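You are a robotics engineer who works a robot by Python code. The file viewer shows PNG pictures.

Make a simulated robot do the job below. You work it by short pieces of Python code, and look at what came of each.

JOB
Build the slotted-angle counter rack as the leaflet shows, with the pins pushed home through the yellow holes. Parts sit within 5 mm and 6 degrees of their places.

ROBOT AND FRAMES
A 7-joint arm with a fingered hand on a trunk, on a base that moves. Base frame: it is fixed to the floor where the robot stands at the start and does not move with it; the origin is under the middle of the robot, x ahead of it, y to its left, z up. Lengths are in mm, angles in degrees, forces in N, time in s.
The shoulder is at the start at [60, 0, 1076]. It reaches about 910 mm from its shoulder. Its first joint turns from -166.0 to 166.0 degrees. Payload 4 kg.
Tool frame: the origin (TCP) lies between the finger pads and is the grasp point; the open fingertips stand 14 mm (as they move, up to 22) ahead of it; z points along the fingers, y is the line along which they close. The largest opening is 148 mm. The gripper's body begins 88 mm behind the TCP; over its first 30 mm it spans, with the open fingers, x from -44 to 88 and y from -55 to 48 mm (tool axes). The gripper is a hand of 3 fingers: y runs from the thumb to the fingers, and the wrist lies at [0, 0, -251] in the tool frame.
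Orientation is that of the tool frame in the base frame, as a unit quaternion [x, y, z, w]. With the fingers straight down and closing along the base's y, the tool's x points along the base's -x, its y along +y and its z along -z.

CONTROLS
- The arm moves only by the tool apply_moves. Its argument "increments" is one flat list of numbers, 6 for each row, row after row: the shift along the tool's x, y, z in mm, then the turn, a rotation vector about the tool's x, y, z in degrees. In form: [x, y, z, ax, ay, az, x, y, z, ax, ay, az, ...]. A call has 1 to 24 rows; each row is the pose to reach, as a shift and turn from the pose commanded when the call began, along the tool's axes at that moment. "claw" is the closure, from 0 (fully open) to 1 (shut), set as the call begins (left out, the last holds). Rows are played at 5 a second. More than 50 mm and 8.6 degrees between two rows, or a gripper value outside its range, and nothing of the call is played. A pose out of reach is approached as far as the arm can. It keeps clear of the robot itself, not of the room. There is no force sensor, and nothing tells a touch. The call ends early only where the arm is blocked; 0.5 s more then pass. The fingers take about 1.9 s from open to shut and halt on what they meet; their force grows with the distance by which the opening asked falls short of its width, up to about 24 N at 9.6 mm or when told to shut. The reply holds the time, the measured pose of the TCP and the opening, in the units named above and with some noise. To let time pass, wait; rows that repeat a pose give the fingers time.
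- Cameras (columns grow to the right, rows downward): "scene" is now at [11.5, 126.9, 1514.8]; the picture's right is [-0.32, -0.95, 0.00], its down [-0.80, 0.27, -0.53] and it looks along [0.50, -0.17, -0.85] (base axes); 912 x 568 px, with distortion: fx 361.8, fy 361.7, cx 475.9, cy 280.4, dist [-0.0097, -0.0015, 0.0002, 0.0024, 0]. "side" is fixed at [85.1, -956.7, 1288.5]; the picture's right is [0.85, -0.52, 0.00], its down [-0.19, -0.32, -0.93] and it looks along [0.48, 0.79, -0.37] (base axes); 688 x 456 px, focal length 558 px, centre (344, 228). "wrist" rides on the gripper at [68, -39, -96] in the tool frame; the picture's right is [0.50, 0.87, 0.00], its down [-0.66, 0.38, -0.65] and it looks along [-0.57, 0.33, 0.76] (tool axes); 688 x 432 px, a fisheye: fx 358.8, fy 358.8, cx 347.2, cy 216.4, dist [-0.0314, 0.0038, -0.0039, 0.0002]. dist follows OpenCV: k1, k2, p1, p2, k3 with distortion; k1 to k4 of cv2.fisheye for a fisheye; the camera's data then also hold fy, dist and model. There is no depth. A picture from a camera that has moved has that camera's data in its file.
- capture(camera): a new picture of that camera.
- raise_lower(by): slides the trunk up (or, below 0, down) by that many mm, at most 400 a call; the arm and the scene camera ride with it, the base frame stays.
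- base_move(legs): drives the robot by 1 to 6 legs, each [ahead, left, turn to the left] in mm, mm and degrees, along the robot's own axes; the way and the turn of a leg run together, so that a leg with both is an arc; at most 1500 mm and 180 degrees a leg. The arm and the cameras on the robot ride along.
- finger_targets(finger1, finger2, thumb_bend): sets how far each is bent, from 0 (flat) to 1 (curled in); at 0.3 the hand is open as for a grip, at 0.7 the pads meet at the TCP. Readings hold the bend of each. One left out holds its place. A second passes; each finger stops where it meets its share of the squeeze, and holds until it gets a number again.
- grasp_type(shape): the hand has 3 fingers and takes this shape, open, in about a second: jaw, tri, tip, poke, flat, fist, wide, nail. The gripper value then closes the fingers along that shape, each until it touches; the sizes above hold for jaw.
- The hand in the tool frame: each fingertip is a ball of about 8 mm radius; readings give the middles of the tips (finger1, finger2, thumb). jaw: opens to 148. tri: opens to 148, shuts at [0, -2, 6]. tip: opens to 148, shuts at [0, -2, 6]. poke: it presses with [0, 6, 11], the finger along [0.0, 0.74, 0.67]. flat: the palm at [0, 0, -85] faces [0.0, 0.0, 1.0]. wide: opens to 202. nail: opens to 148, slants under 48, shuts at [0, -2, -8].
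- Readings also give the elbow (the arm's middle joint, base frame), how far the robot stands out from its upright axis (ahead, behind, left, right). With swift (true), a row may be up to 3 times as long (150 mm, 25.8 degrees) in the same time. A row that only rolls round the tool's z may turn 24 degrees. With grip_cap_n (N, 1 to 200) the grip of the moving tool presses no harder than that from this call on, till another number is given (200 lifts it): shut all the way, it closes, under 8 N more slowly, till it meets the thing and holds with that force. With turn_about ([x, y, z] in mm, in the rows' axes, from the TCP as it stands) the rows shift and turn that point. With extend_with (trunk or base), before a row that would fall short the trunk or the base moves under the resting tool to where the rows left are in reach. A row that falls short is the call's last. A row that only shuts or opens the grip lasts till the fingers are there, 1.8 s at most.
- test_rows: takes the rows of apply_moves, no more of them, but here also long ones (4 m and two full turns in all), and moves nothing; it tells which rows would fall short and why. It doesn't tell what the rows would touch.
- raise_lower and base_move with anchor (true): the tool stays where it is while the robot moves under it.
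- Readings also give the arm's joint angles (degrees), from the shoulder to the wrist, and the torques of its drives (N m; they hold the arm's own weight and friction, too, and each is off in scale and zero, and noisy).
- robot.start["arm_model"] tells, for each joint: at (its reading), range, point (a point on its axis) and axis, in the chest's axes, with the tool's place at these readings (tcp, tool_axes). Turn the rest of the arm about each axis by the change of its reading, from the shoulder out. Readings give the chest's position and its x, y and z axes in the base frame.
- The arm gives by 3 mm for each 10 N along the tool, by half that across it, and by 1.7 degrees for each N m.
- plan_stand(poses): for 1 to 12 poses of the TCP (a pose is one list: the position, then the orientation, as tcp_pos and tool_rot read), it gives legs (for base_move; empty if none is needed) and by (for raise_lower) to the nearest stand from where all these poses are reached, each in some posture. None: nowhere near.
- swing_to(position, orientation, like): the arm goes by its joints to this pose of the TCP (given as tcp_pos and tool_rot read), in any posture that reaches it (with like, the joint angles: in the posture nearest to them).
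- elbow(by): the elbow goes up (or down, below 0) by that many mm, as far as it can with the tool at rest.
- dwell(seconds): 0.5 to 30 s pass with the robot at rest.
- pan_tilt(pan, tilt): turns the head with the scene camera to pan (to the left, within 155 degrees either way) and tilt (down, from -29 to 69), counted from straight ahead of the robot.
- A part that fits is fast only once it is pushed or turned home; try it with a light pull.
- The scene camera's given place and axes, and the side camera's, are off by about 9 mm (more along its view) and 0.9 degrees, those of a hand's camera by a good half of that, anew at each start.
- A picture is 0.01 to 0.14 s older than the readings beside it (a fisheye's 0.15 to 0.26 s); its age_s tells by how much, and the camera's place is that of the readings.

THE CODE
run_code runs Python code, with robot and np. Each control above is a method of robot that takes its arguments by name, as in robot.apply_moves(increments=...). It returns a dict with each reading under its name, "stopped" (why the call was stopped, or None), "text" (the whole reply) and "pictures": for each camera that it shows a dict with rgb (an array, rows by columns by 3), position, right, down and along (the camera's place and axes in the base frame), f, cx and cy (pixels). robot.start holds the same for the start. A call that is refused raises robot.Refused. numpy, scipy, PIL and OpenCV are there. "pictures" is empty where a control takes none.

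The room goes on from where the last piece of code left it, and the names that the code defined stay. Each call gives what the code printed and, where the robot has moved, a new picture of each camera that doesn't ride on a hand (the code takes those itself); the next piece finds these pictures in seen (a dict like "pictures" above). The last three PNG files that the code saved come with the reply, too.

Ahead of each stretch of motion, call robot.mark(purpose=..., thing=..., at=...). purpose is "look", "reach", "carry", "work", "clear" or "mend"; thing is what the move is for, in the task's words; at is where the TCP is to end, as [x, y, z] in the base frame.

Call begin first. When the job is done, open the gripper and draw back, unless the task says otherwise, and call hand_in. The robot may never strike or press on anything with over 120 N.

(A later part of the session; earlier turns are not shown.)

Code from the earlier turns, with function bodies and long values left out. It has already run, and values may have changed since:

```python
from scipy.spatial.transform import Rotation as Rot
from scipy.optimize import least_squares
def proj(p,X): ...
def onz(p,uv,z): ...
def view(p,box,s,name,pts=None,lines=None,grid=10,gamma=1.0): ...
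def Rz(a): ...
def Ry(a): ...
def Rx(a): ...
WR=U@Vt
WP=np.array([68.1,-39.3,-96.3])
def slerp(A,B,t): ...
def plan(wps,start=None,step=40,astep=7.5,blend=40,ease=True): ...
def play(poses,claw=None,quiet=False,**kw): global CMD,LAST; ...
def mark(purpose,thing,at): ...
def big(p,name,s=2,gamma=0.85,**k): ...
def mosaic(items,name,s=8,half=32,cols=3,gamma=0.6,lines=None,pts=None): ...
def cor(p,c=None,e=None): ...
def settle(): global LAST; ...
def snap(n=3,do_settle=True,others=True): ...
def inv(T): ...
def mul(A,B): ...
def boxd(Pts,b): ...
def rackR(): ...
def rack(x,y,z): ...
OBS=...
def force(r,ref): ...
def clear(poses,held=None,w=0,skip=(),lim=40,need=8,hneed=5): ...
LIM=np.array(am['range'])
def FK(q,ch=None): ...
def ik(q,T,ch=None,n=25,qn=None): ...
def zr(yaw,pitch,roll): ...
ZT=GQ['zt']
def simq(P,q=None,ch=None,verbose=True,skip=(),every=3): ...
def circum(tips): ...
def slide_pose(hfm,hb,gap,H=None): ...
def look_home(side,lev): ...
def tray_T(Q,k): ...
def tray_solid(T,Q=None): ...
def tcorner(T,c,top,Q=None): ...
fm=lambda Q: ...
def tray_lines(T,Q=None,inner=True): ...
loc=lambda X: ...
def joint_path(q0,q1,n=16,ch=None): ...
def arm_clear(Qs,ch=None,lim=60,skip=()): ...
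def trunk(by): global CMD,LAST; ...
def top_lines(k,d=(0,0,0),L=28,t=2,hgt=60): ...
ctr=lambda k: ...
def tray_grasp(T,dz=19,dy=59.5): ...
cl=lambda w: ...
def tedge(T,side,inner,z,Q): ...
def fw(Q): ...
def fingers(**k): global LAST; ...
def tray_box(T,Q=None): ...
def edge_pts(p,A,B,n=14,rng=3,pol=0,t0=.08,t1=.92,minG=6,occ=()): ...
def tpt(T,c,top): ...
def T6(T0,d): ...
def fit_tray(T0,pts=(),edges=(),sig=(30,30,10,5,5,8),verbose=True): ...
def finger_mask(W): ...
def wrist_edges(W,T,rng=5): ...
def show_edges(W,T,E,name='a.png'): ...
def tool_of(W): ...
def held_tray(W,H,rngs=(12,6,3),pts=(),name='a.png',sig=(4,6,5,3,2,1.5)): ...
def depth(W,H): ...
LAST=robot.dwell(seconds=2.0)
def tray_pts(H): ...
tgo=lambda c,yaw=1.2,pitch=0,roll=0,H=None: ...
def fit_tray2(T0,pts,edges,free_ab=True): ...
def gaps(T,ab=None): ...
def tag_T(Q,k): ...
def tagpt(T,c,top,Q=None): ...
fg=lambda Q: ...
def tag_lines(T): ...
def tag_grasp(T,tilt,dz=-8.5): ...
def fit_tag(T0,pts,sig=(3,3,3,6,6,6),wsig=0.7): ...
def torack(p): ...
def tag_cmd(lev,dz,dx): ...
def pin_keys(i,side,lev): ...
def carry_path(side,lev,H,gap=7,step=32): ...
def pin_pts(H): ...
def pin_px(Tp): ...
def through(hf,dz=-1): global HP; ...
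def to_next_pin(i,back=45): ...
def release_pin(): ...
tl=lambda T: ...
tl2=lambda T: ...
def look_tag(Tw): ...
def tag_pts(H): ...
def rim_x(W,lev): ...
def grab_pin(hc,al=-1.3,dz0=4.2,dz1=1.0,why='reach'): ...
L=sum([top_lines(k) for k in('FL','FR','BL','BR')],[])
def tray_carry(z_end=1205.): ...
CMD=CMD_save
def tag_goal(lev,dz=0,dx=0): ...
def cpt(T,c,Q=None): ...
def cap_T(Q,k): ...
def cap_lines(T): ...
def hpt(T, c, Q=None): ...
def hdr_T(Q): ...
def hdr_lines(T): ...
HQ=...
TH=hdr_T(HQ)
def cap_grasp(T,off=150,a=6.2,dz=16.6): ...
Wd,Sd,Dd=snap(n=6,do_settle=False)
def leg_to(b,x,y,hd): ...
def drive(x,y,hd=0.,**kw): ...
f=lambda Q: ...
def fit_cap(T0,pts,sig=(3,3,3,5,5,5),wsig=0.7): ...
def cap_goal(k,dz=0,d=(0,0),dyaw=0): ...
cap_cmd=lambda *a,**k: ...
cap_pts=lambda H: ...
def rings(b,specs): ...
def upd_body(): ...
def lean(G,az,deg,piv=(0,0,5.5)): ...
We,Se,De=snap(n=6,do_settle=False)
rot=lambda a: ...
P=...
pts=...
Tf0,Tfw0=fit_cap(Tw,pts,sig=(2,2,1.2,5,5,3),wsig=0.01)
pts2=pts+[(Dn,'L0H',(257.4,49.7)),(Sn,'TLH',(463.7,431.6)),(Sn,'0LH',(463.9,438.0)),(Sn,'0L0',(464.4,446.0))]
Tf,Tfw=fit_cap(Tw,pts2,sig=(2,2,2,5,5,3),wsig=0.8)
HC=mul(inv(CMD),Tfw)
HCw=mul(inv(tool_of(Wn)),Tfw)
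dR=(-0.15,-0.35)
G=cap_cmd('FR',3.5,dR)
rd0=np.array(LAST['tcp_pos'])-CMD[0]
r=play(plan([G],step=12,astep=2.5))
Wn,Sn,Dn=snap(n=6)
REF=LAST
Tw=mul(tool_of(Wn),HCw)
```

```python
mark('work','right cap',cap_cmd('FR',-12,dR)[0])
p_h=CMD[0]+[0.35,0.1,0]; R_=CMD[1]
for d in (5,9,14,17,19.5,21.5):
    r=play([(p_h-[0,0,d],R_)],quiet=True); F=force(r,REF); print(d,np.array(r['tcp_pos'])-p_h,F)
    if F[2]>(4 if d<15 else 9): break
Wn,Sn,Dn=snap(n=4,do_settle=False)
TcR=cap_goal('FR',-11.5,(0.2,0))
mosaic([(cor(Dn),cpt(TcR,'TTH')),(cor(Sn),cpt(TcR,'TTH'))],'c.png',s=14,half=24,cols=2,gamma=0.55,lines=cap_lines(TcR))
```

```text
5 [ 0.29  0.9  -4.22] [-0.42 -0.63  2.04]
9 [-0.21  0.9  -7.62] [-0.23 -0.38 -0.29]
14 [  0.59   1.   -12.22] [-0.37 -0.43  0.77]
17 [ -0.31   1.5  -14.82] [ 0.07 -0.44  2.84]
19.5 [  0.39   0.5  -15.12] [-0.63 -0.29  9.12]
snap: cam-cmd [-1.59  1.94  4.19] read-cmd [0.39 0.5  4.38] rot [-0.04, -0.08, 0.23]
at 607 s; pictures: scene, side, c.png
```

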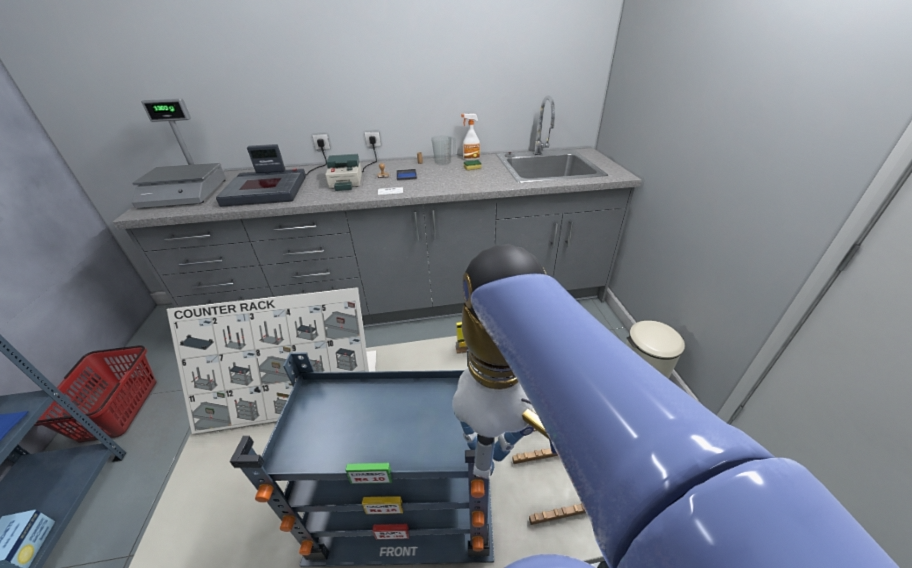

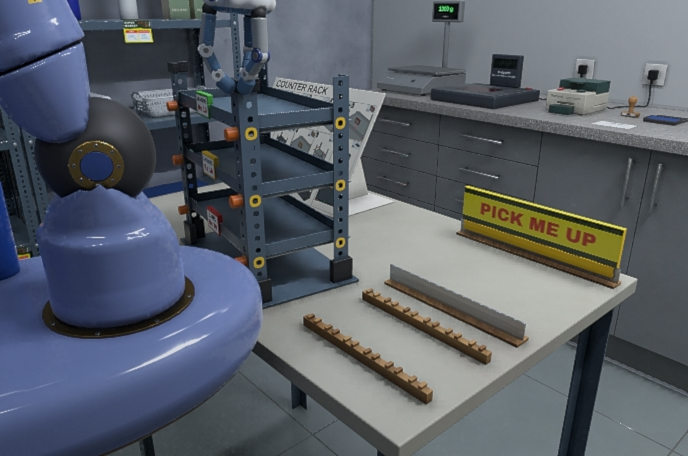

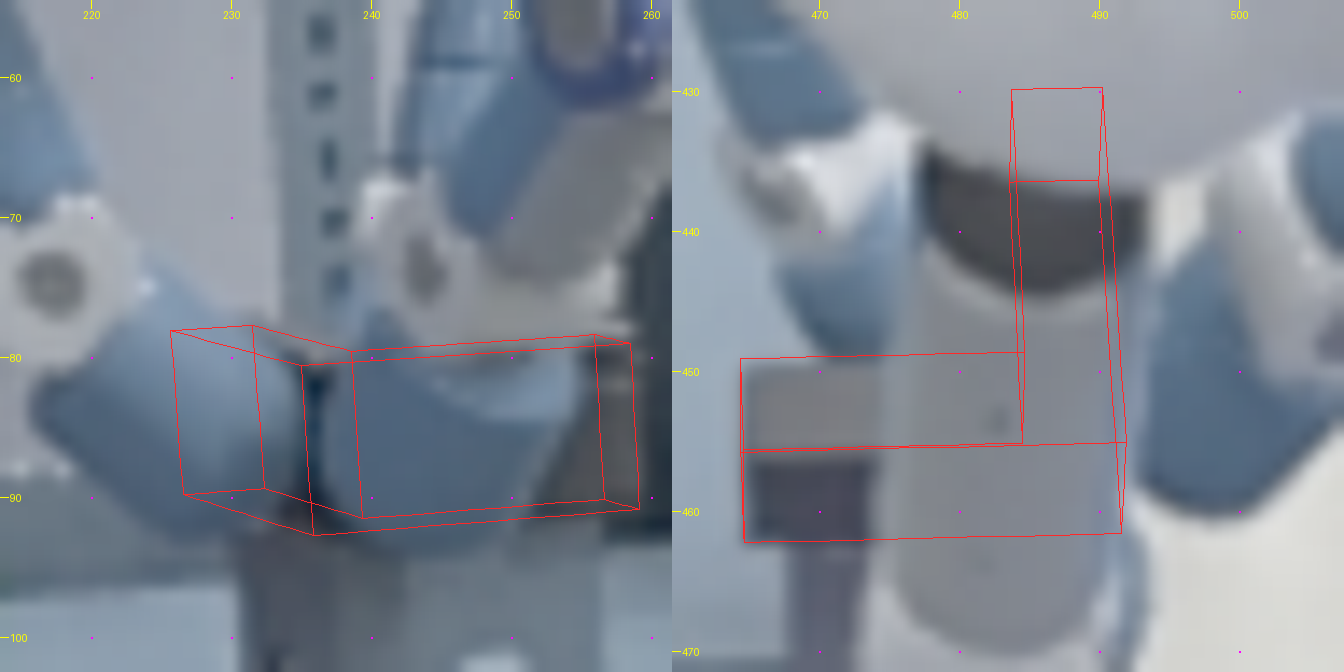

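```python
cands={n:globals()[n] for n in ['Wa','Wb','Wc','Wd','We','Wg','Wh','Wh2','Wtop'] if n in globals()}
its=[]
for n,p in cands.items():
    for c in ('FLs','FRs'):
        X=hpt(TH,c); uv=proj(cor(p),X)[0]; d=(X-p['position']); 
        if d@p['along']>0 and 0<uv[0]<688 and 0<uv[1]<432: print(n,c,uv,round(np.linalg.norm(d))); its.append((cor(p),X+[0,0,12]))
its+=[(cor(De),hpt(TH,'FRs')+[0,0,12]),(cor(Se),hpt(TH,'FLs')+[0,0,12])]
mosaic(its[:12],'a.png',s=8,half=22,cols=4,gamma=0.7)
big(cor(Wd),'b.png',s=1.6); big(cor(We),'c.png',s=1.6)
```

```text
Wa FLs [607.6    2.02] 610
Wa FRs [645.16 144.35] 787
Wb FRs [622.52  28.21] 638
Wc FLs [430.33 270.43] 819
Wc FRs [352.5  328.19] 1012
Wd FLs [408.26 322.7 ] 927
Wd FRs [362.66 369.96] 1174
We FLs [541.81 169.63] 701
We FRs [411.79 247.  ] 747
Wg FRs [560.56 296.69] 366
Wh2 FRs [541.17 242.43] 244
Wtop FRs [675.61  28.55] 791
at 607 s; pictures: a.png, b.png, c.png
```

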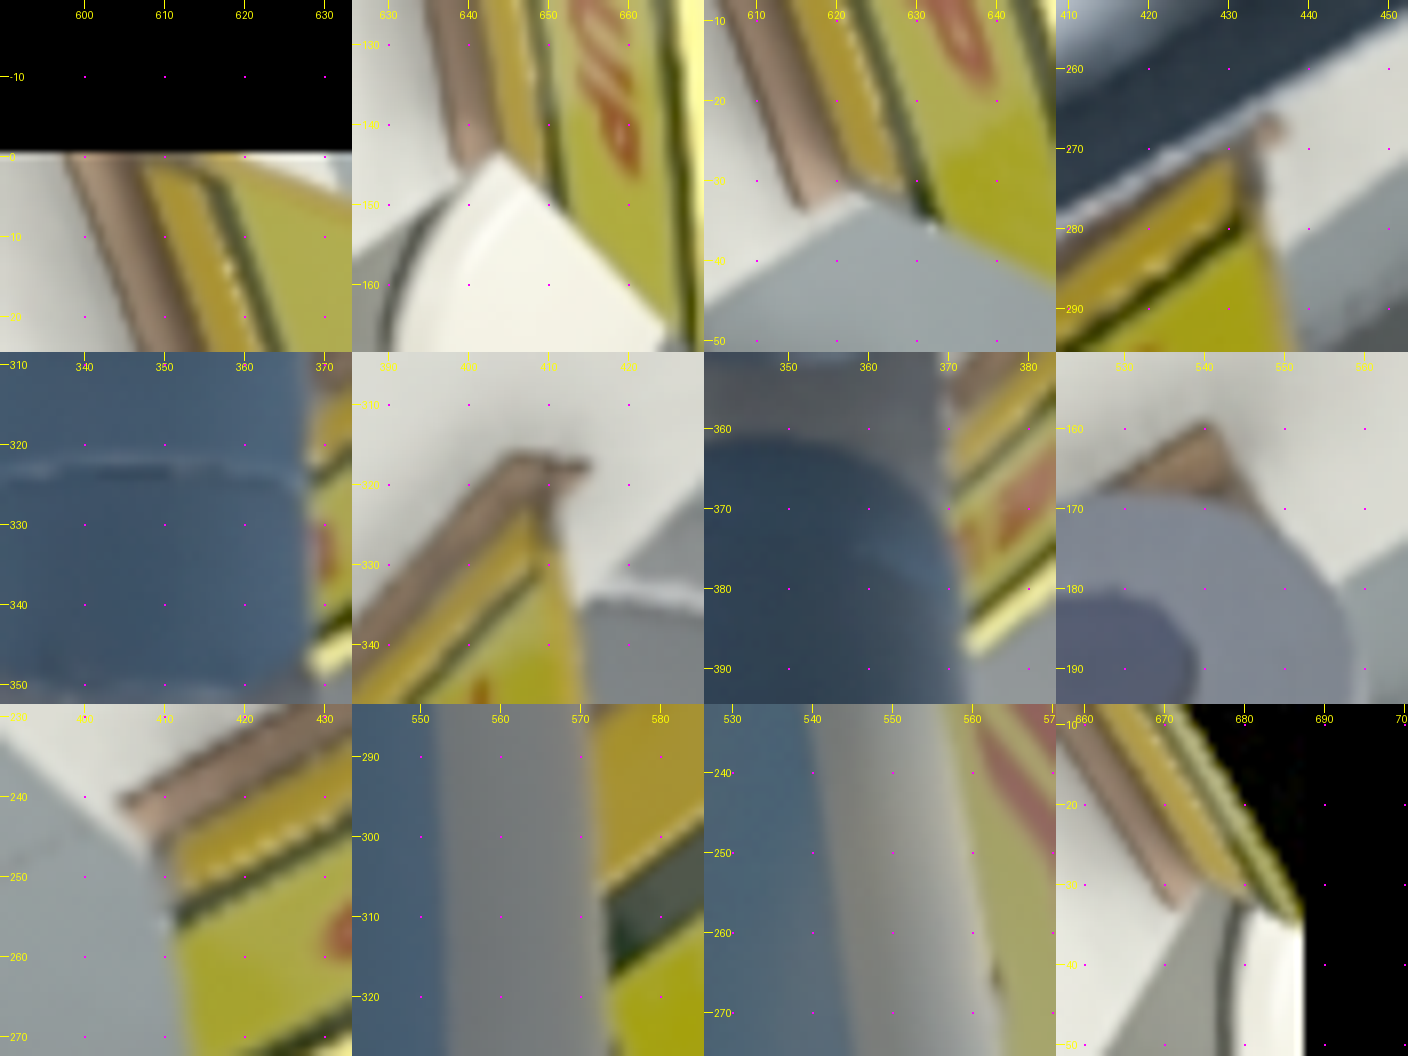

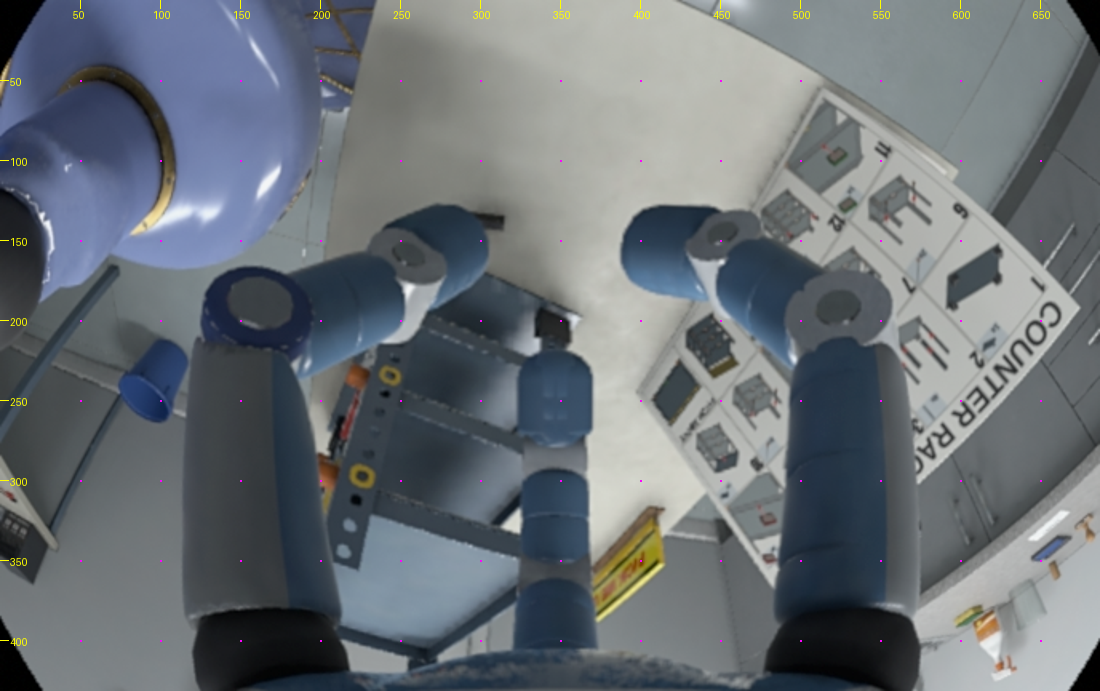

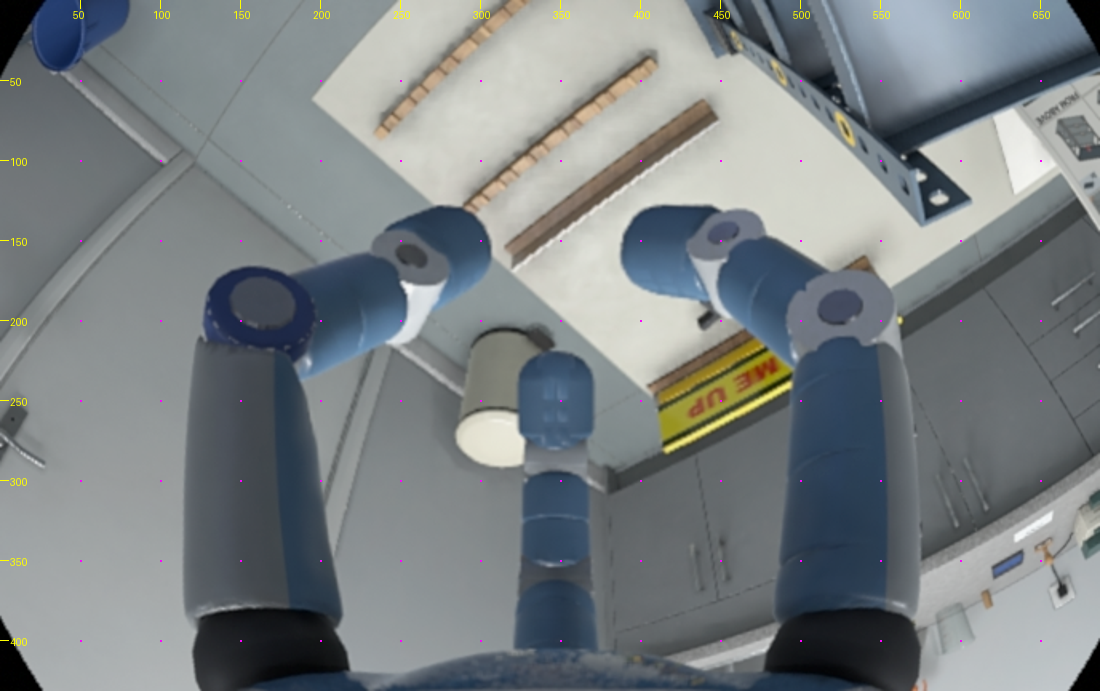

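```python
def hdr_grasp(T,tilt,thumb='front',dz=-14.,dy=0.):
    R=T[1]@Rx(tilt)@zr(0,0,90 if thumb=='front' else -90); return T[0]+T[1]@[0,dy,dz]-R@np.array([0,-4.3,5.5]),R
def hdr_goal(dz=0,d=(0,0),dyaw=0,roll=0,pitch=0): return rack(88.5+d[0],d[1],346+HQ['dim'][2]+dz),rackR()@Rz(dyaw)@Rx(roll)@Ry(pitch)
bC=(655,-790,101.); chC=(np.array([bC[0],bC[1],1152.]),Rz(bC[2]))
ims=[]
for th in('front','back'):
    tilt=30; g_=hdr_grasp(TH,tilt,th); HH=mul(inv(g_),TH); e_=mul(hdr_goal(26),inv(HH))
    q0=np.array([0,30,0,80,0,60,90 if th=='front' else -90.]) 
    for nm,T_ in(('pick',g_),('place',e_)):
        best=None
        for q7 in(-150,-90,0,90,150):
            q0[6]=q7; q,e=ik(q0,T_,chC,n=80)
            if best is None or e+abs(q[[2,4,6]]).sum()*1e-3<best[2]: best=(q,e,e+abs(q[[2,4,6]]).sum()*1e-3)
        print(th,nm,T_[0],'z',T_[1][:,2],np.round(best[0]),'err %.1f'%best[1],'elbow',FK(best[0],chC)[1][3])
    w=dict(Wn); w['position']=e_[0]+e_[1]@WP; w['right'],w['down'],w['along']=(e_[1]@WR).T; w.pop('raw',None)
    ln=[(A+(B-A)*t,A+(B-A)*(t+.125)) for A,B in hdr_lines(hdr_goal(26))+L for t in np.arange(0,1,.125)]
    ln=[(A,B) for A,B in ln if (A-w['position'])@w['along']>5 and (B-w['position'])@w['along']>5]
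    big(cor(w),'a.png' if th=='front' else 'b.png',s=1.5,lines=ln)
for n,p in cands.items():
    X=np.array([85,-957,1288.]); uv=proj(cor(p),X)[0]; print(n,uv,(X-p['position'])@p['along'])
```

```text
front pick [ 897.18 -308.64  944.35] z [-0.09  0.49 -0.87] [ 76.  35.  27. 117.  36.  17.   2.] err 0.0 elbow [ 834.26 -623.05 1410.3 ]
front place [ 539.08  -56.94 1281.69] z [-0.01  0.5  -0.87] [-1. 44. -4. 29. -2. 77. 98.] err 0.0 elbow [ 593.83 -476.51 1369.87]
back pick [ 888.73 -310.24  944.35] z [-0.09  0.49 -0.87] [  88.   39.   43.  118.   -5.   13. -142.] err 0.0 elbow [ 866.3  -654.84 1395.57]
back place [ 530.48  -57.12 1281.69] z [-0.01  0.5  -0.87] [ -1.  45.  -4.  28.  -2.  78. -81.] err 0.0 elbow [ 589.55 -474.33 1366.25]
Wa [385.73 497.44] 727.1657966202666
Wb [327.99 495.29] 594.453967075013
Wc [ -1.71 372.78] 497.77345367539584
Wd [ 78.69 442.45] 741.0318597673353
We [-117.33  218.28] 122.51359045545182
Wg [-157.55  376.24] -139.39654798027533
Wh [-135.69  368.82] -21.812297967353615
Wh2 [193.86 625.44] 275.13017936563944
Wtop [539.06 459.61] 665.8437350379836
at 607 s; pictures: a.png, b.png
```

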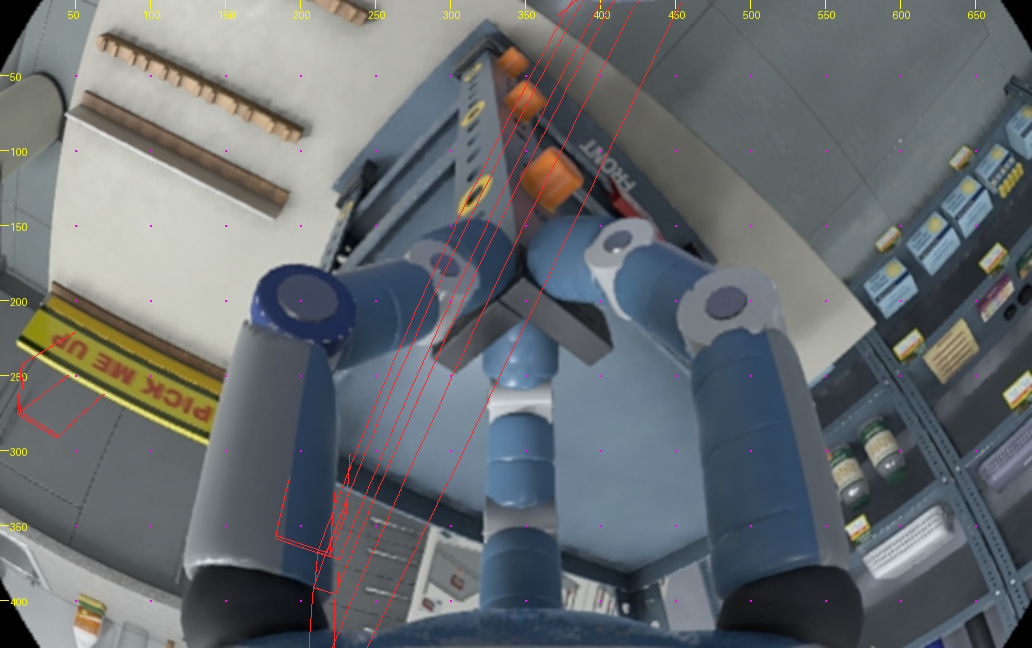

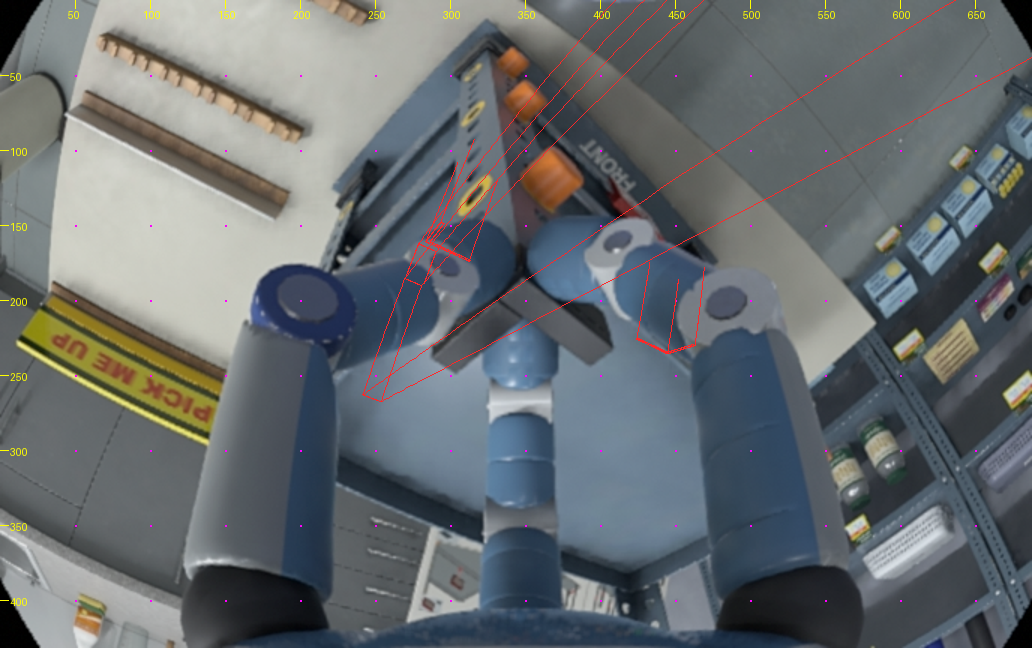

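```python
bC=(650,-748,101.); chC=(np.array([bC[0],bC[1],1152.]),Rz(bC[2]))
tilt=23; g_=hdr_grasp(TH,tilt,'back'); HH=mul(inv(g_),TH); e_=mul(hdr_goal(28),inv(HH))
b0=np.array(LAST['robot x, y, heading']); B0=(np.r_[b0[:2],0],Rz(b0[2])); B1=(np.r_[bC[:2],0.],Rz(bC[2]))
ret=(p_h+[0,0,55],R_); q_ret,_=ik(LAST['joint angles'],ret); T_after=mul(B1,mul(inv(B0),ret)); print(T_after[0],np.round(q_ret))
CMD_save=CMD; CMD=T_after
Pa=plan([(np.array([800,-450,1130.]),slerp(T_after[1],g_[1],.8),100),(g_[0]+[0,-10,60],g_[1],20),g_],step=42,astep=7)
CMD=g_
Pb=plan([(g_[0]+[0,0,60],g_[1],25),(np.array([730,-200,1200.]),slerp(g_[1],e_[1],.7),90),(e_[0]+[55,-15,8],e_[1],30),e_],step=35,astep=5)
CMD=CMD_save
Qa=simq(Pa,q_ret,chC,every=2); Qb=simq(Pb,Qa[-1],chC,every=2,skip=('header',))
w=dict(Wn); w['position']=e_[0]+e_[1]@WP; w['right'],w['down'],w['along']=(e_[1]@WR).T; w.pop('raw',None)
ln=[(A+(B-A)*t,A+(B-A)*(t+.125)) for A,B in hdr_lines(hdr_goal(28))+L for t in np.arange(0,1,.125)]
ln=[(A,B) for A,B in ln if (A-w['position'])@w['along']>5 and (B-w['position'])@w['along']>5]
big(cor(w),'a.png',s=1.5,lines=ln)
def base_track(b,legs):
    out=[]; b=np.array(b,float)
    for l in legs:
        for i in range(20):
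            b[:2]+=Rz(b[2]+l[2]/40)[:2,:2]@np.array(l[:2])/20; b[2]+=l[2]/20; out.append(b.copy())
    return np.array(out)
M=(160,-835,50.); legs=[leg_to(b0,*M),leg_to(np.array(M),*bC)]; tr=base_track(b0,legs); print(np.round(legs),tr[-1])
for nm,X in(('corner',(381,-581)),('leg FR',(410,-550)),('leg BR',(900,-470)),('pin head',(335,-203))): print(nm,np.linalg.norm(tr[:,:2]-X,axis=1).min())
print('table',min(boxd(np.c_[tr[:,:2],np.full(len(tr),835)],OBS['table'])))
```

```text
[ 467.06 -512.6  1268.52] [ 10. -21.  27. 108.  13.  94. -91.]
0 [ 12 -23  25 111  13  93 -94] err 0.0 elbow [ 622. -791. 1475.]
2 [  18  -30   16  122   11   85 -108] err 0.0 elbow [ 612. -823. 1462.]
4 [  22  -32    5  129    7   77 -119] err 0.0 elbow [ 609. -831. 1458.]
6 [  22  -29   -9  134    3   66 -129] err 0.0 elbow [ 619. -820. 1464.]
8 [  11  -23  -31  134    0   55 -136] err 0.0 elbow [ 657. -792. 1474.]
10 [ -19  -16  -68  132    1   42 -142] err 0.0 elbow [ 707. -740. 1480.]
12 [ -66  -19 -115  126   -1   32 -142] err 0.0 elbow [ 768. -684. 1465.]
14 [ -84  -32 -130  121  -14   24 -132] err 0.0 elbow [ 834. -646. 1425.]
16 [ -87  -38 -133  121  -24   19 -124] err 0.0 elbow [ 858. -633. 1404.]
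forearm clearance {} max q4 135
0 [ -86  -35 -132  120  -18   22 -128] err 0.0 elbow [ 846. -636. 1414.]
2 [ -86  -25 -130  119   -4   29 -135] err 0.0 elbow [ 796. -640. 1448.]
4 [ -93  -17 -131  116    2   34 -130] err 0.0 elbow [ 749. -632. 1467.]
6 [-100  -12 -131  111    3   41 -121] err 0.0 elbow [ 717. -629. 1476.]
8 [-108  -11 -131  103   -1   48 -109] err 0.0 elbow [ 702. -623. 1478.]
10 [-118  -14 -131   93   -9   55  -95] err 0.0 elbow [ 704. -601. 1472.]
12 [-130  -21 -130   79  -19   64  -83] err 0.0 elbow [ 709. -560. 1457.]
14 [-142  -31 -128   61  -31   76  -74] err 0.0 elbow [ 700. -502. 1428.]
16 [-157  -44 -121   39  -48   88  -69] err 0.0 elbow [ 658. -442. 1383.]
18 [-163  -48 -117   32  -55   92  -68] err 0.0 elbow [ 632. -426. 1365.]
forearm clearance {} max q4 120
[[-151. -481.   50.]
 [ 214. -468.   51.]] [ 650.05 -748.03  101.  ]
corner 267.52547888884845
leg FR 289.4399720118871
leg BR 373.86989582396603
pin head 299.90569902721705
table 206.2540968557306
at 607 s; pictures: a.png
```

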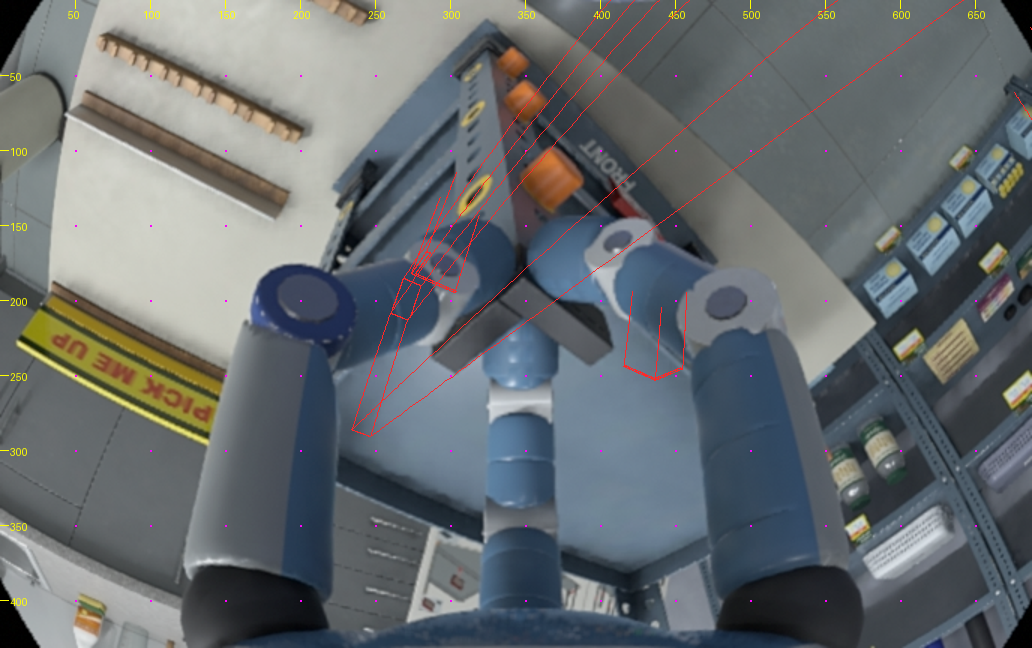

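```python
bC=(655,-775,101.); chC=(np.array([bC[0],bC[1],1152.]),Rz(bC[2])); B1=(np.r_[bC[:2],0.],Rz(bC[2]))
tilt=38; g_=hdr_grasp(TH,tilt,'back'); HH=mul(inv(g_),TH); e_=mul(hdr_goal(28),inv(HH))
pre=(g_[0]+[8,-45,130],g_[1])
def hdr_pts(H):
    th,wd,hb,ws,hs,lip=HQ['dim']; return np.array([(x,y,z) for x in(-5.5,5.5) for y in np.linspace(-wd/2,wd/2,33) for z in(0,-hb,-hb-hs-1)])@H[1].T+H[0]
for q3 in(-25,0,25):
    qn=np.array([-60,25,q3,120,60,30,-150.]); q,e=ik(qn,pre,chC,n=80,qn=qn); print('pre',np.round(q),e, FK(q,chC)[1][3])
    qn=np.array([-60,25,q3,120,-60,30,-60.]); q,e=ik(qn,pre,chC,n=80,qn=qn); print('pre',np.round(q),e, FK(q,chC)[1][3])
```

```text
pre [ -56.  -25. -110.  125.   20.   27. -167.] 2.8407156860839895e-13 [ 796.58 -745.11 1452.74]
pre [  11.   20.  -61.  125. -109.  -56.  -27.] 7.361863668615368e-13 [ 674.67 -586.22 1463.33]
pre [ -54.  -26. -108.  125.   17.   27. -164.] 2.4768059412669504e-13 [ 801.67 -750.17 1449.56]
pre [  16.   17.  -54.  125. -111.  -53.  -26.] 3.1011472591088977e-13 [ 683.53 -600.91 1468.07]
pre [ -54.  -27. -107.  125.   14.   26. -161.] 8.713825457169504e-14 [ 806.21 -754.59 1446.56]
pre [ -49.  -61.  -84.  125.  -56.   41. -100.] 2.7212896301485766e-13 [ 915.76 -829.47 1318.35]
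at 607 s; pictures: none, as the robot has not moved
```

```python
for q3 in(-20,0,20):
    qn=np.array([60,25,q3,125,60,30,-150.]); q,e=ik(qn,pre,chC,n=80); print('pre',np.round(q),round(e,2), FK(q,chC)[1][3]); q2_,e=ik(q,g_,chC,n=80); print('   pick',np.round(q2_),round(e,2))
qn=np.array([60,25,0,125,60,30,-150.]); q_pre,e=ik(qn,pre,chC,n=80)
CMD=pre; Pa=plan([(g_[0]+[0,-6,45],g_[1],20),g_],step=30)
CMD=g_
Pb=plan([(g_[0]+[0,0,55],g_[1],25),(np.array([760,-165,1130.]),slerp(g_[1],e_[1],.6),90),(e_[0]+[70,-12,10],e_[1],40),e_],step=32,astep=5)
CMD=CMD_save
Qa=simq(Pa,q_pre,chC,every=2); Qb=simq(Pb,Qa[-1],chC,every=2,skip=('header',))
try: clear(Pb,held=hdr_pts(HH),w=12,skip=('header','trunk','column'),hneed=3)
except AssertionError as e: print(e)
w=dict(Wn); w['position']=e_[0]+e_[1]@WP; w['right'],w['down'],w['along']=(e_[1]@WR).T; w.pop('raw',None)
ln=[(A+(B-A)*t,A+(B-A)*(t+.125)) for A,B in hdr_lines(hdr_goal(28))+L for t in np.arange(0,1,.125)]
ln=[(A,B) for A,B in ln if (A-w['position'])@w['along']>5 and (B-w['position'])@w['along']>5]
big(cor(w),'a.png',s=1.5,lines=ln)
T_travel=mul(B0,mul(inv(B1),pre)); print('travel pose now',T_travel[0])
Tj,Qj=joint_path(q_ret,q_pre)
for T_ in Tj[::2]: print(np.round(T_[0]),np.round(T_[1][:,2],2))
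```

```text
pre [ 127.   28.   74.  125.   12.   26. -159.] 0.0 [ 808.7  -756.89 1444.97]
   pick [ 101.   45.   51.  124.    4.    6. -159.] 0.0
pre [ 127.   28.   75.  125.   11.   26. -158.] 0.0 [ 810.73 -758.82 1443.54]
   pick [ 101.   45.   52.  124.    3.    6. -157.] 0.0
pre [ 127.   29.   75.  125.    9.   26. -157.] 0.0 [ 812.59 -760.57 1442.2 ]
   pick [ 101.   45.   52.  124.    1.    6. -156.] 0.0
0 [ 124   30   72  125   10   24 -158] err 0.0 elbow [ 819. -753. 1439.]
2 [ 112   35   62  125    8   16 -158] err 0.0 elbow [ 852. -724. 1419.]
4 [ 104   41   54  125    5    9 -158] err 0.0 elbow [ 883. -697. 1391.]
6 [ 101   45   52  124    3    6 -158] err 0.0 elbow [ 897. -688. 1375.]
forearm clearance {} max q4 125
0 [ 102   43   53  124    5    8 -158] err 0.0 elbow [ 888. -692. 1385.]
2 [ 102   33   56  123   13   13 -157] err 0.0 elbow [ 846. -688. 1422.]
4 [  89   25   50  121   25   15 -157] err 0.0 elbow [ 798. -656. 1447.]
6 [  65   17   31  116   36   20 -156] err 0.0 elbow [ 739. -625. 1464.]
8 [  23   15  -10  110   44   27 -151] err 0.0 elbow [ 674. -600. 1469.]
10 [ -13   19  -47  103   50   36 -145] err 0.0 elbow [ 612. -582. 1461.]
12 [ -32   30  -70   94   57   48 -140] err 0.0 elbow [ 549. -563. 1439.]
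14 [ -37   42  -85   84   66   61 -133] err 0.0 elbow [ 500. -537. 1401.]
16 [ -35   49  -91   70   70   71 -123] err 0.0 elbow [ 488. -515. 1376.]
18 [ -35   52  -92   61   70   73 -112] err 0.0 elbow [ 480. -507. 1362.]
20 [ -36   53  -92   58   70   73 -109] err 0.0 elbow [ 472. -506. 1355.]
forearm clearance {} max q4 124
21 rows; clearances {('table', 'held'): (29, 0.0), ('postBL', 'held'): (6, 20.0), ('postBR', 'held'): (6, 20.0)}
travel pose now [ 461.14 -668.82 1073.92]
[ 363. -217. 1269.] [-0.07  0.04 -1.  ]
[ 424. -254. 1226.] [-0.06  0.07 -1.  ]
[ 469. -307. 1184.] [-0.04  0.12 -0.99]
[ 499. -368. 1145.] [ 0.03  0.17 -0.98]
[ 512. -433. 1111.] [ 0.12  0.21 -0.97]
[ 513. -499. 1087.] [ 0.25  0.22 -0.94]
[ 502. -566. 1072.] [ 0.4   0.18 -0.9 ]
[ 478. -634. 1071.] [ 0.55  0.07 -0.83]
at 607 s; pictures: a.png
```

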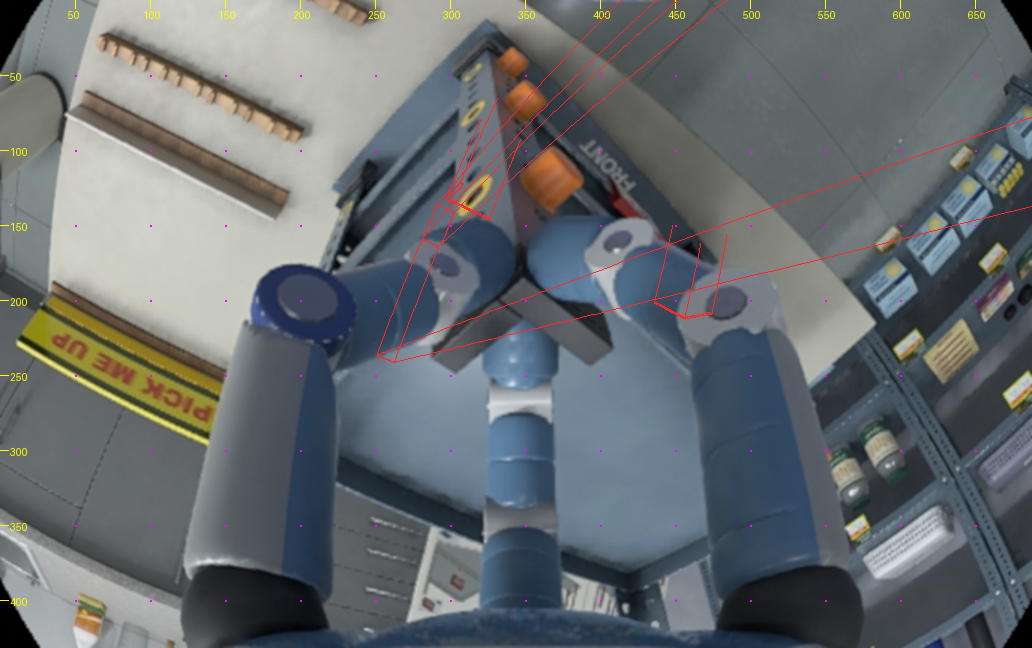

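```python
def ik_fix3(q0,T,ch):
    def f(v):
        q=np.r_[v[:2],q0[2],v[2:]]; C=FK(q,ch)[0]; return np.r_[(C[0]-T[0])/300,Rot.from_matrix(T[1]@C[1].T).as_rotvec()]
    idx=[0,1,3,4,5,6]; s=least_squares(f,np.clip(np.array(q0,float)[idx],LIM[idx,0]+1,LIM[idx,1]-1),bounds=(LIM[idx,0],LIM[idx,1]),max_nfev=60)
    return np.r_[s.x[:2],q0[2],s.x[2:]],np.linalg.norm(s.fun)
for q3 in(-20,0,20,40):
    for s5,s6,s7 in((-70,30,-80),(100,-30,-80),(110,-30,100)):
        q,e=ik_fix3([60+q3,35,q3,124,s5,s6,s7],g_,chC)
        if e<1e-3: print('pick',np.round(q),FK(q,chC)[1][3])
for q3 in(-20,0,20,40):
    q,e=ik_fix3([q3,35,q3,60,0,60,-80],e_,chC); print('place',np.round(q),round(e,3),FK(q,chC)[1][3])
```

```text
pick [ 41.  33. -20. 124. -88. -41. -48.] [ 760.12 -538.66 1415.99]
pick [ 41.  33. -20. 124. -88. -41. -48.] [ 760.12 -538.66 1415.99]
pick [ 41.  33. -20. 124.  92.  41. 132.] [ 760.13 -538.66 1415.98]
pick [ 58.  31.   0. 124. -93. -31. -48.] [ 794.93 -576.07 1420.78]
pick [ 58.  31.   0. 124. -93. -31. -48.] [ 794.93 -576.07 1420.78]
pick [ 58.  31.   0. 124.  87.  31. 132.] [ 794.93 -576.06 1420.77]
pick [  76.   33.   20.  124. -100.  -22.  -45.] [ 829.53 -613.65 1415.97]
pick [  76.   33.   20.  124. -100.  -22.  -45.] [ 829.53 -613.65 1415.97]
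pick [ 76.  33.  20. 124.  80.  22. 135.] [ 829.53 -613.64 1415.97]
pick [  92.   39.   40.  124. -119.  -11.  -32.] [ 869.29 -657.38 1397.67]
pick [  92.   39.   40.  124. -119.  -11.  -32.] [ 869.29 -657.38 1397.67]
pick [ 92.  39.  40. 124.  61.  11. 148.] [ 869.27 -657.34 1397.68]
place [-13.  30. -20.  58.   6.  55. -84.] 0.0 [ 576.37 -530.26 1427.16]
place [ -1.  29.   0.  59.  -8.  55. -77.] 0.0 [ 602.17 -526.1  1429.4 ]
place [ 10.  30.  20.  59. -22.  57. -70.] 0.0 [ 627.37 -519.14 1427.16]
place [ 20.  33.  40.  59. -37.  60. -63.] 0.0 [ 653.19 -508.59 1419.61]
at 607 s; pictures: none, as the robot has not moved
```

```python
bC=(672,-785,101.); chC=(np.array([bC[0],bC[1],1152.]),Rz(bC[2])); B1=(np.r_[bC[:2],0.],Rz(bC[2]))
tilt=42; g_=hdr_grasp(TH,tilt,'front',dz=-18); HH=mul(inv(g_),TH); e_=mul(hdr_goal(28),inv(HH))
pre=(g_[0]+[2,-10,125],g_[1])
q_pre,e=ik_fix3([55,20,0,124,80,40,-40],pre,chC); print(np.round(q_pre),e)
CMD=pre; Pa=plan([g_],step=30)
CMD=g_
Pb=plan([(g_[0]+[0,0,55],g_[1],25),(np.array([760,-165,1130.]),slerp(g_[1],e_[1],.6),90),(e_[0]+[70,-12,10],e_[1],40),e_],step=32,astep=5)
CMD=CMD_save
Qa=simq(Pa,q_pre,chC,every=2); Qb=simq(Pb,Qa[-1],chC,every=2,skip=('header',)); arm_clear(Qb,chC,skip=('header',))
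OBS['capR']=(cpt(TcR,'000')+TcR[1]@[17,17,8],TcR[1],np.array([17.2,17.2,8]))
try: clear(Pb,held=hdr_pts(HH),w=12,skip=('header','trunk','column'),hneed=3)
except AssertionError as e: print(e)
w=dict(Wn); w['position']=e_[0]+e_[1]@WP; w['right'],w['down'],w['along']=(e_[1]@WR).T; w.pop('raw',None)
ln=[(A+(B-A)*t,A+(B-A)*(t+.125)) for A,B in hdr_lines(hdr_goal(28))+L for t in np.arange(0,1,.125)]
ln=[(A,B) for A,B in ln if (A-w['position'])@w['along']>5 and (B-w['position'])@w['along']>5]
big(cor(w),'a.png',s=1.5,lines=ln)
T_travel=mul(B0,mul(inv(B1),pre)); print('travel pose now',T_travel[0])
ret=(p_h+[4,-14,60],R_); q_ret,_=ik(LAST['joint angles'],ret)
Tj,Qj=joint_path(q_ret,q_pre)
for T_ in Tj[::2]: print(np.round(T_[0]),np.round(T_[1][:,2],2))
clear(Tj,w=36); arm_clear(Qj)
M=(150,-850,50.); legs=[leg_to(b0,*M),leg_to(np.array(M),*bC)]; tr=base_track(b0,legs); print(np.round(legs),tr[-1])
for nm,X in(('corner',(381,-581)),('leg FR',(410,-550)),('leg BR',(900,-470)),('pin head',(335,-203))): print(nm,np.linalg.norm(tr[:,:2]-X,axis=1).min())
Ptr=[mul((np.r_[b[:2],0],Rz(b[2])),mul(inv(B1),pre)) for b in tr]; clear(Ptr,w=36,lim=150,skip=('trunk','column')); print([np.round(p[0]) for p in Ptr[::6]])
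```

```text
[ 59.  15.   0. 124.  68.  38. -23.] 1.3710784174861226e-09
0 [ 60  16   1 124  71  37 -27] err 0.0 elbow [ 758. -639. 1465.]
2 [ 61  25   3 126  83  34 -42] err 0.0 elbow [ 793. -613. 1443.]
4 [ 62  32   5 125  94  32 -55] err 0.0 elbow [ 822. -593. 1418.]
5 [ 62  33   5 125  96  32 -58] err 0.0 elbow [ 827. -588. 1413.]
forearm clearance {} max q4 126
0 [ 62  31   5 125  92  32 -53] err 0.0 elbow [ 818. -596. 1422.]
2 [ 59  23   5 125  82  31 -37] err 0.0 elbow [ 779. -614. 1449.]
4 [ 52  18   7 123  78  26 -23] err 0.0 elbow [ 750. -618. 1460.]
6 [ 44  16   7 119  68  22  -3] err 0.0 elbow [ 726. -618. 1466.]
8 [ 33  14   3 113  51  21  21] err 0.0 elbow [ 703. -615. 1469.]
10 [ 20  14  -5 106  35  23  45] err 0.0 elbow [ 682. -611. 1470.]
12 [  9  15 -11  98  22  28  64] err 0.0 elbow [ 663. -604. 1468.]
14 [  1  17 -15  87  13  34  77] err 0.0 elbow [ 646. -593. 1463.]
16 [ -5  22 -17  74   8  43  87] err 0.0 elbow [ 628. -572. 1452.]
18 [-11  27 -18  65   5  47  95] err 0.0 elbow [ 604. -552. 1437.]
20 [-13  29 -19  63   3  48  99] err 0.0 elbow [ 592. -545. 1430.]
forearm clearance {} max q4 125
arm clearance {}
21 rows; clearances {('table', 'held'): (29, 0.0), ('postBL', 'held'): (6, 20.0), ('postBR', 'held'): (6, 20.0)}
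travel pose now [ 509.37 -663.51 1064.67]
[ 367. -231. 1274.] [-0.07  0.04 -1.  ]
[ 415. -240. 1252.] [-0.05  0.23 -0.97]
[ 464. -264. 1232.] [ 0.04  0.39 -0.92]
[ 511. -306. 1213.] [ 0.18  0.48 -0.86]
[ 549. -367. 1191.] [ 0.35  0.49 -0.8 ]
[ 570. -444. 1164.] [ 0.51  0.42 -0.75]
[ 567. -532. 1130.] [ 0.63  0.28 -0.72]
[ 536. -621. 1089.] [ 0.68  0.09 -0.73]
16 rows; clearances {('capR', 'hand'): (39, 2.5, 5)}
arm clearance {}
[[-167. -491.   50.]
 [ 200. -506.   51.]] [ 672.05 -785.03  101.  ]
corner 297.95433839028215
leg FR 323.4729834751584
leg BR 388.85611705099245
pin head 300.83558583260907
40 rows; clearances {('header', 'hand'): (82, 36.0, 10)}
[array([ 515., -670., 1065.]), array([ 553., -702., 1065.]), array([ 597., -724., 1065.]), array([ 646., -734., 1065.]), array([ 749., -654., 1065.]), array([ 836., -533., 1065.]), array([ 888., -393., 1065.])]
at 607 s; pictures: a.png
```

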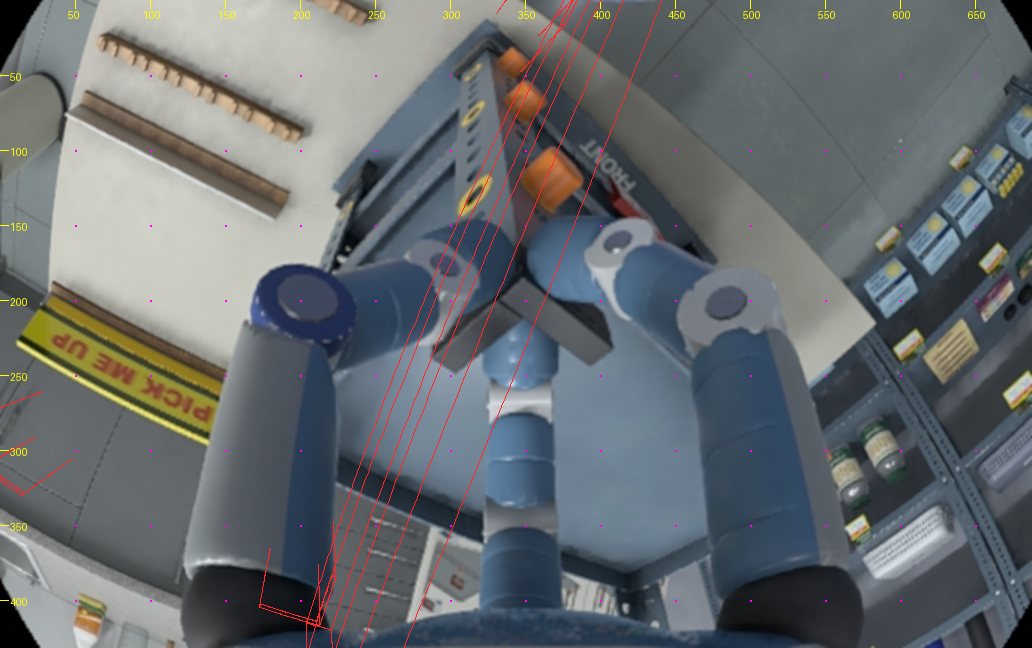

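```python
tilt=44; g_=hdr_grasp(TH,tilt,'front',dz=-17); HH=mul(inv(g_),TH); pre=(g_[0]+[2,-10,125],g_[1])
q_pre,e=ik_fix3([55,20,0,124,80,40,-40],pre,chC); print(np.round(q_pre),e)
G=(p_h-[0,0,16.5],R_); ret=(p_h+[8,-35,62],R_)
mark('clear','right cap',ret[0])
r=play([G,G,G],quiet=True,claw=cl(36))
if r['gripper_width']<30: r=play([G],quiet=True)
print(r['gripper_width'],r['fingertips']); assert r['gripper_width']>28
r=play(plan([(G[0]+[2,0,45],R_,14),ret],step=28))
Wc2,Sc2,Dc2=snap(n=5,do_settle=False)
mosaic([(cor(Wc2),cpt(TcR,'TTH')),(cor(Dc2),cpt(TcR,'TTH')),(cor(Sc2),cpt(TcR,'TTH'))],'b.png',s=6,half=40,lines=cap_lines(TcR),gamma=0.6)
big(cor(Wc2),'a.png',s=2,lines=L)
```

```text
[ 60.  15.   0. 125.  72.  39. -28.] 2.081106961796604e-10
33.6 [[21.0, 11.9, 5.9], [-21.8, 12.3, 5.9], [0.1, -24.2, 6.1]]
t 609.2 stopped None tcp [ 369.3 -252.  1276.3] err [-1.31 -0.4   0.78] rot err [-0.1   0.12  0.21] w 36.9 
  q [11.8, -21.4, 22.0, 107.8, 10.9, 95.9, -97.4] tq [-0.16, -0.18, -1.35, -6.67, -0.08, 0.1, 0.02] 
  tips [[22.8, 13.0, 6.2], [-21.8, 12.3, 5.9], [0.5, -26.1, 6.1]] elbow [68.5, -318.4, 1477.2] chest [96.1, -349.7, 1153.2]
snap: cam-cmd [-2.19 -0.15  1.44] read-cmd [-1.31 -0.4   0.78] rot [-0.0, -0.1, 0.17]
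at 609 s; pictures: scene, side, b.png, a.png
```

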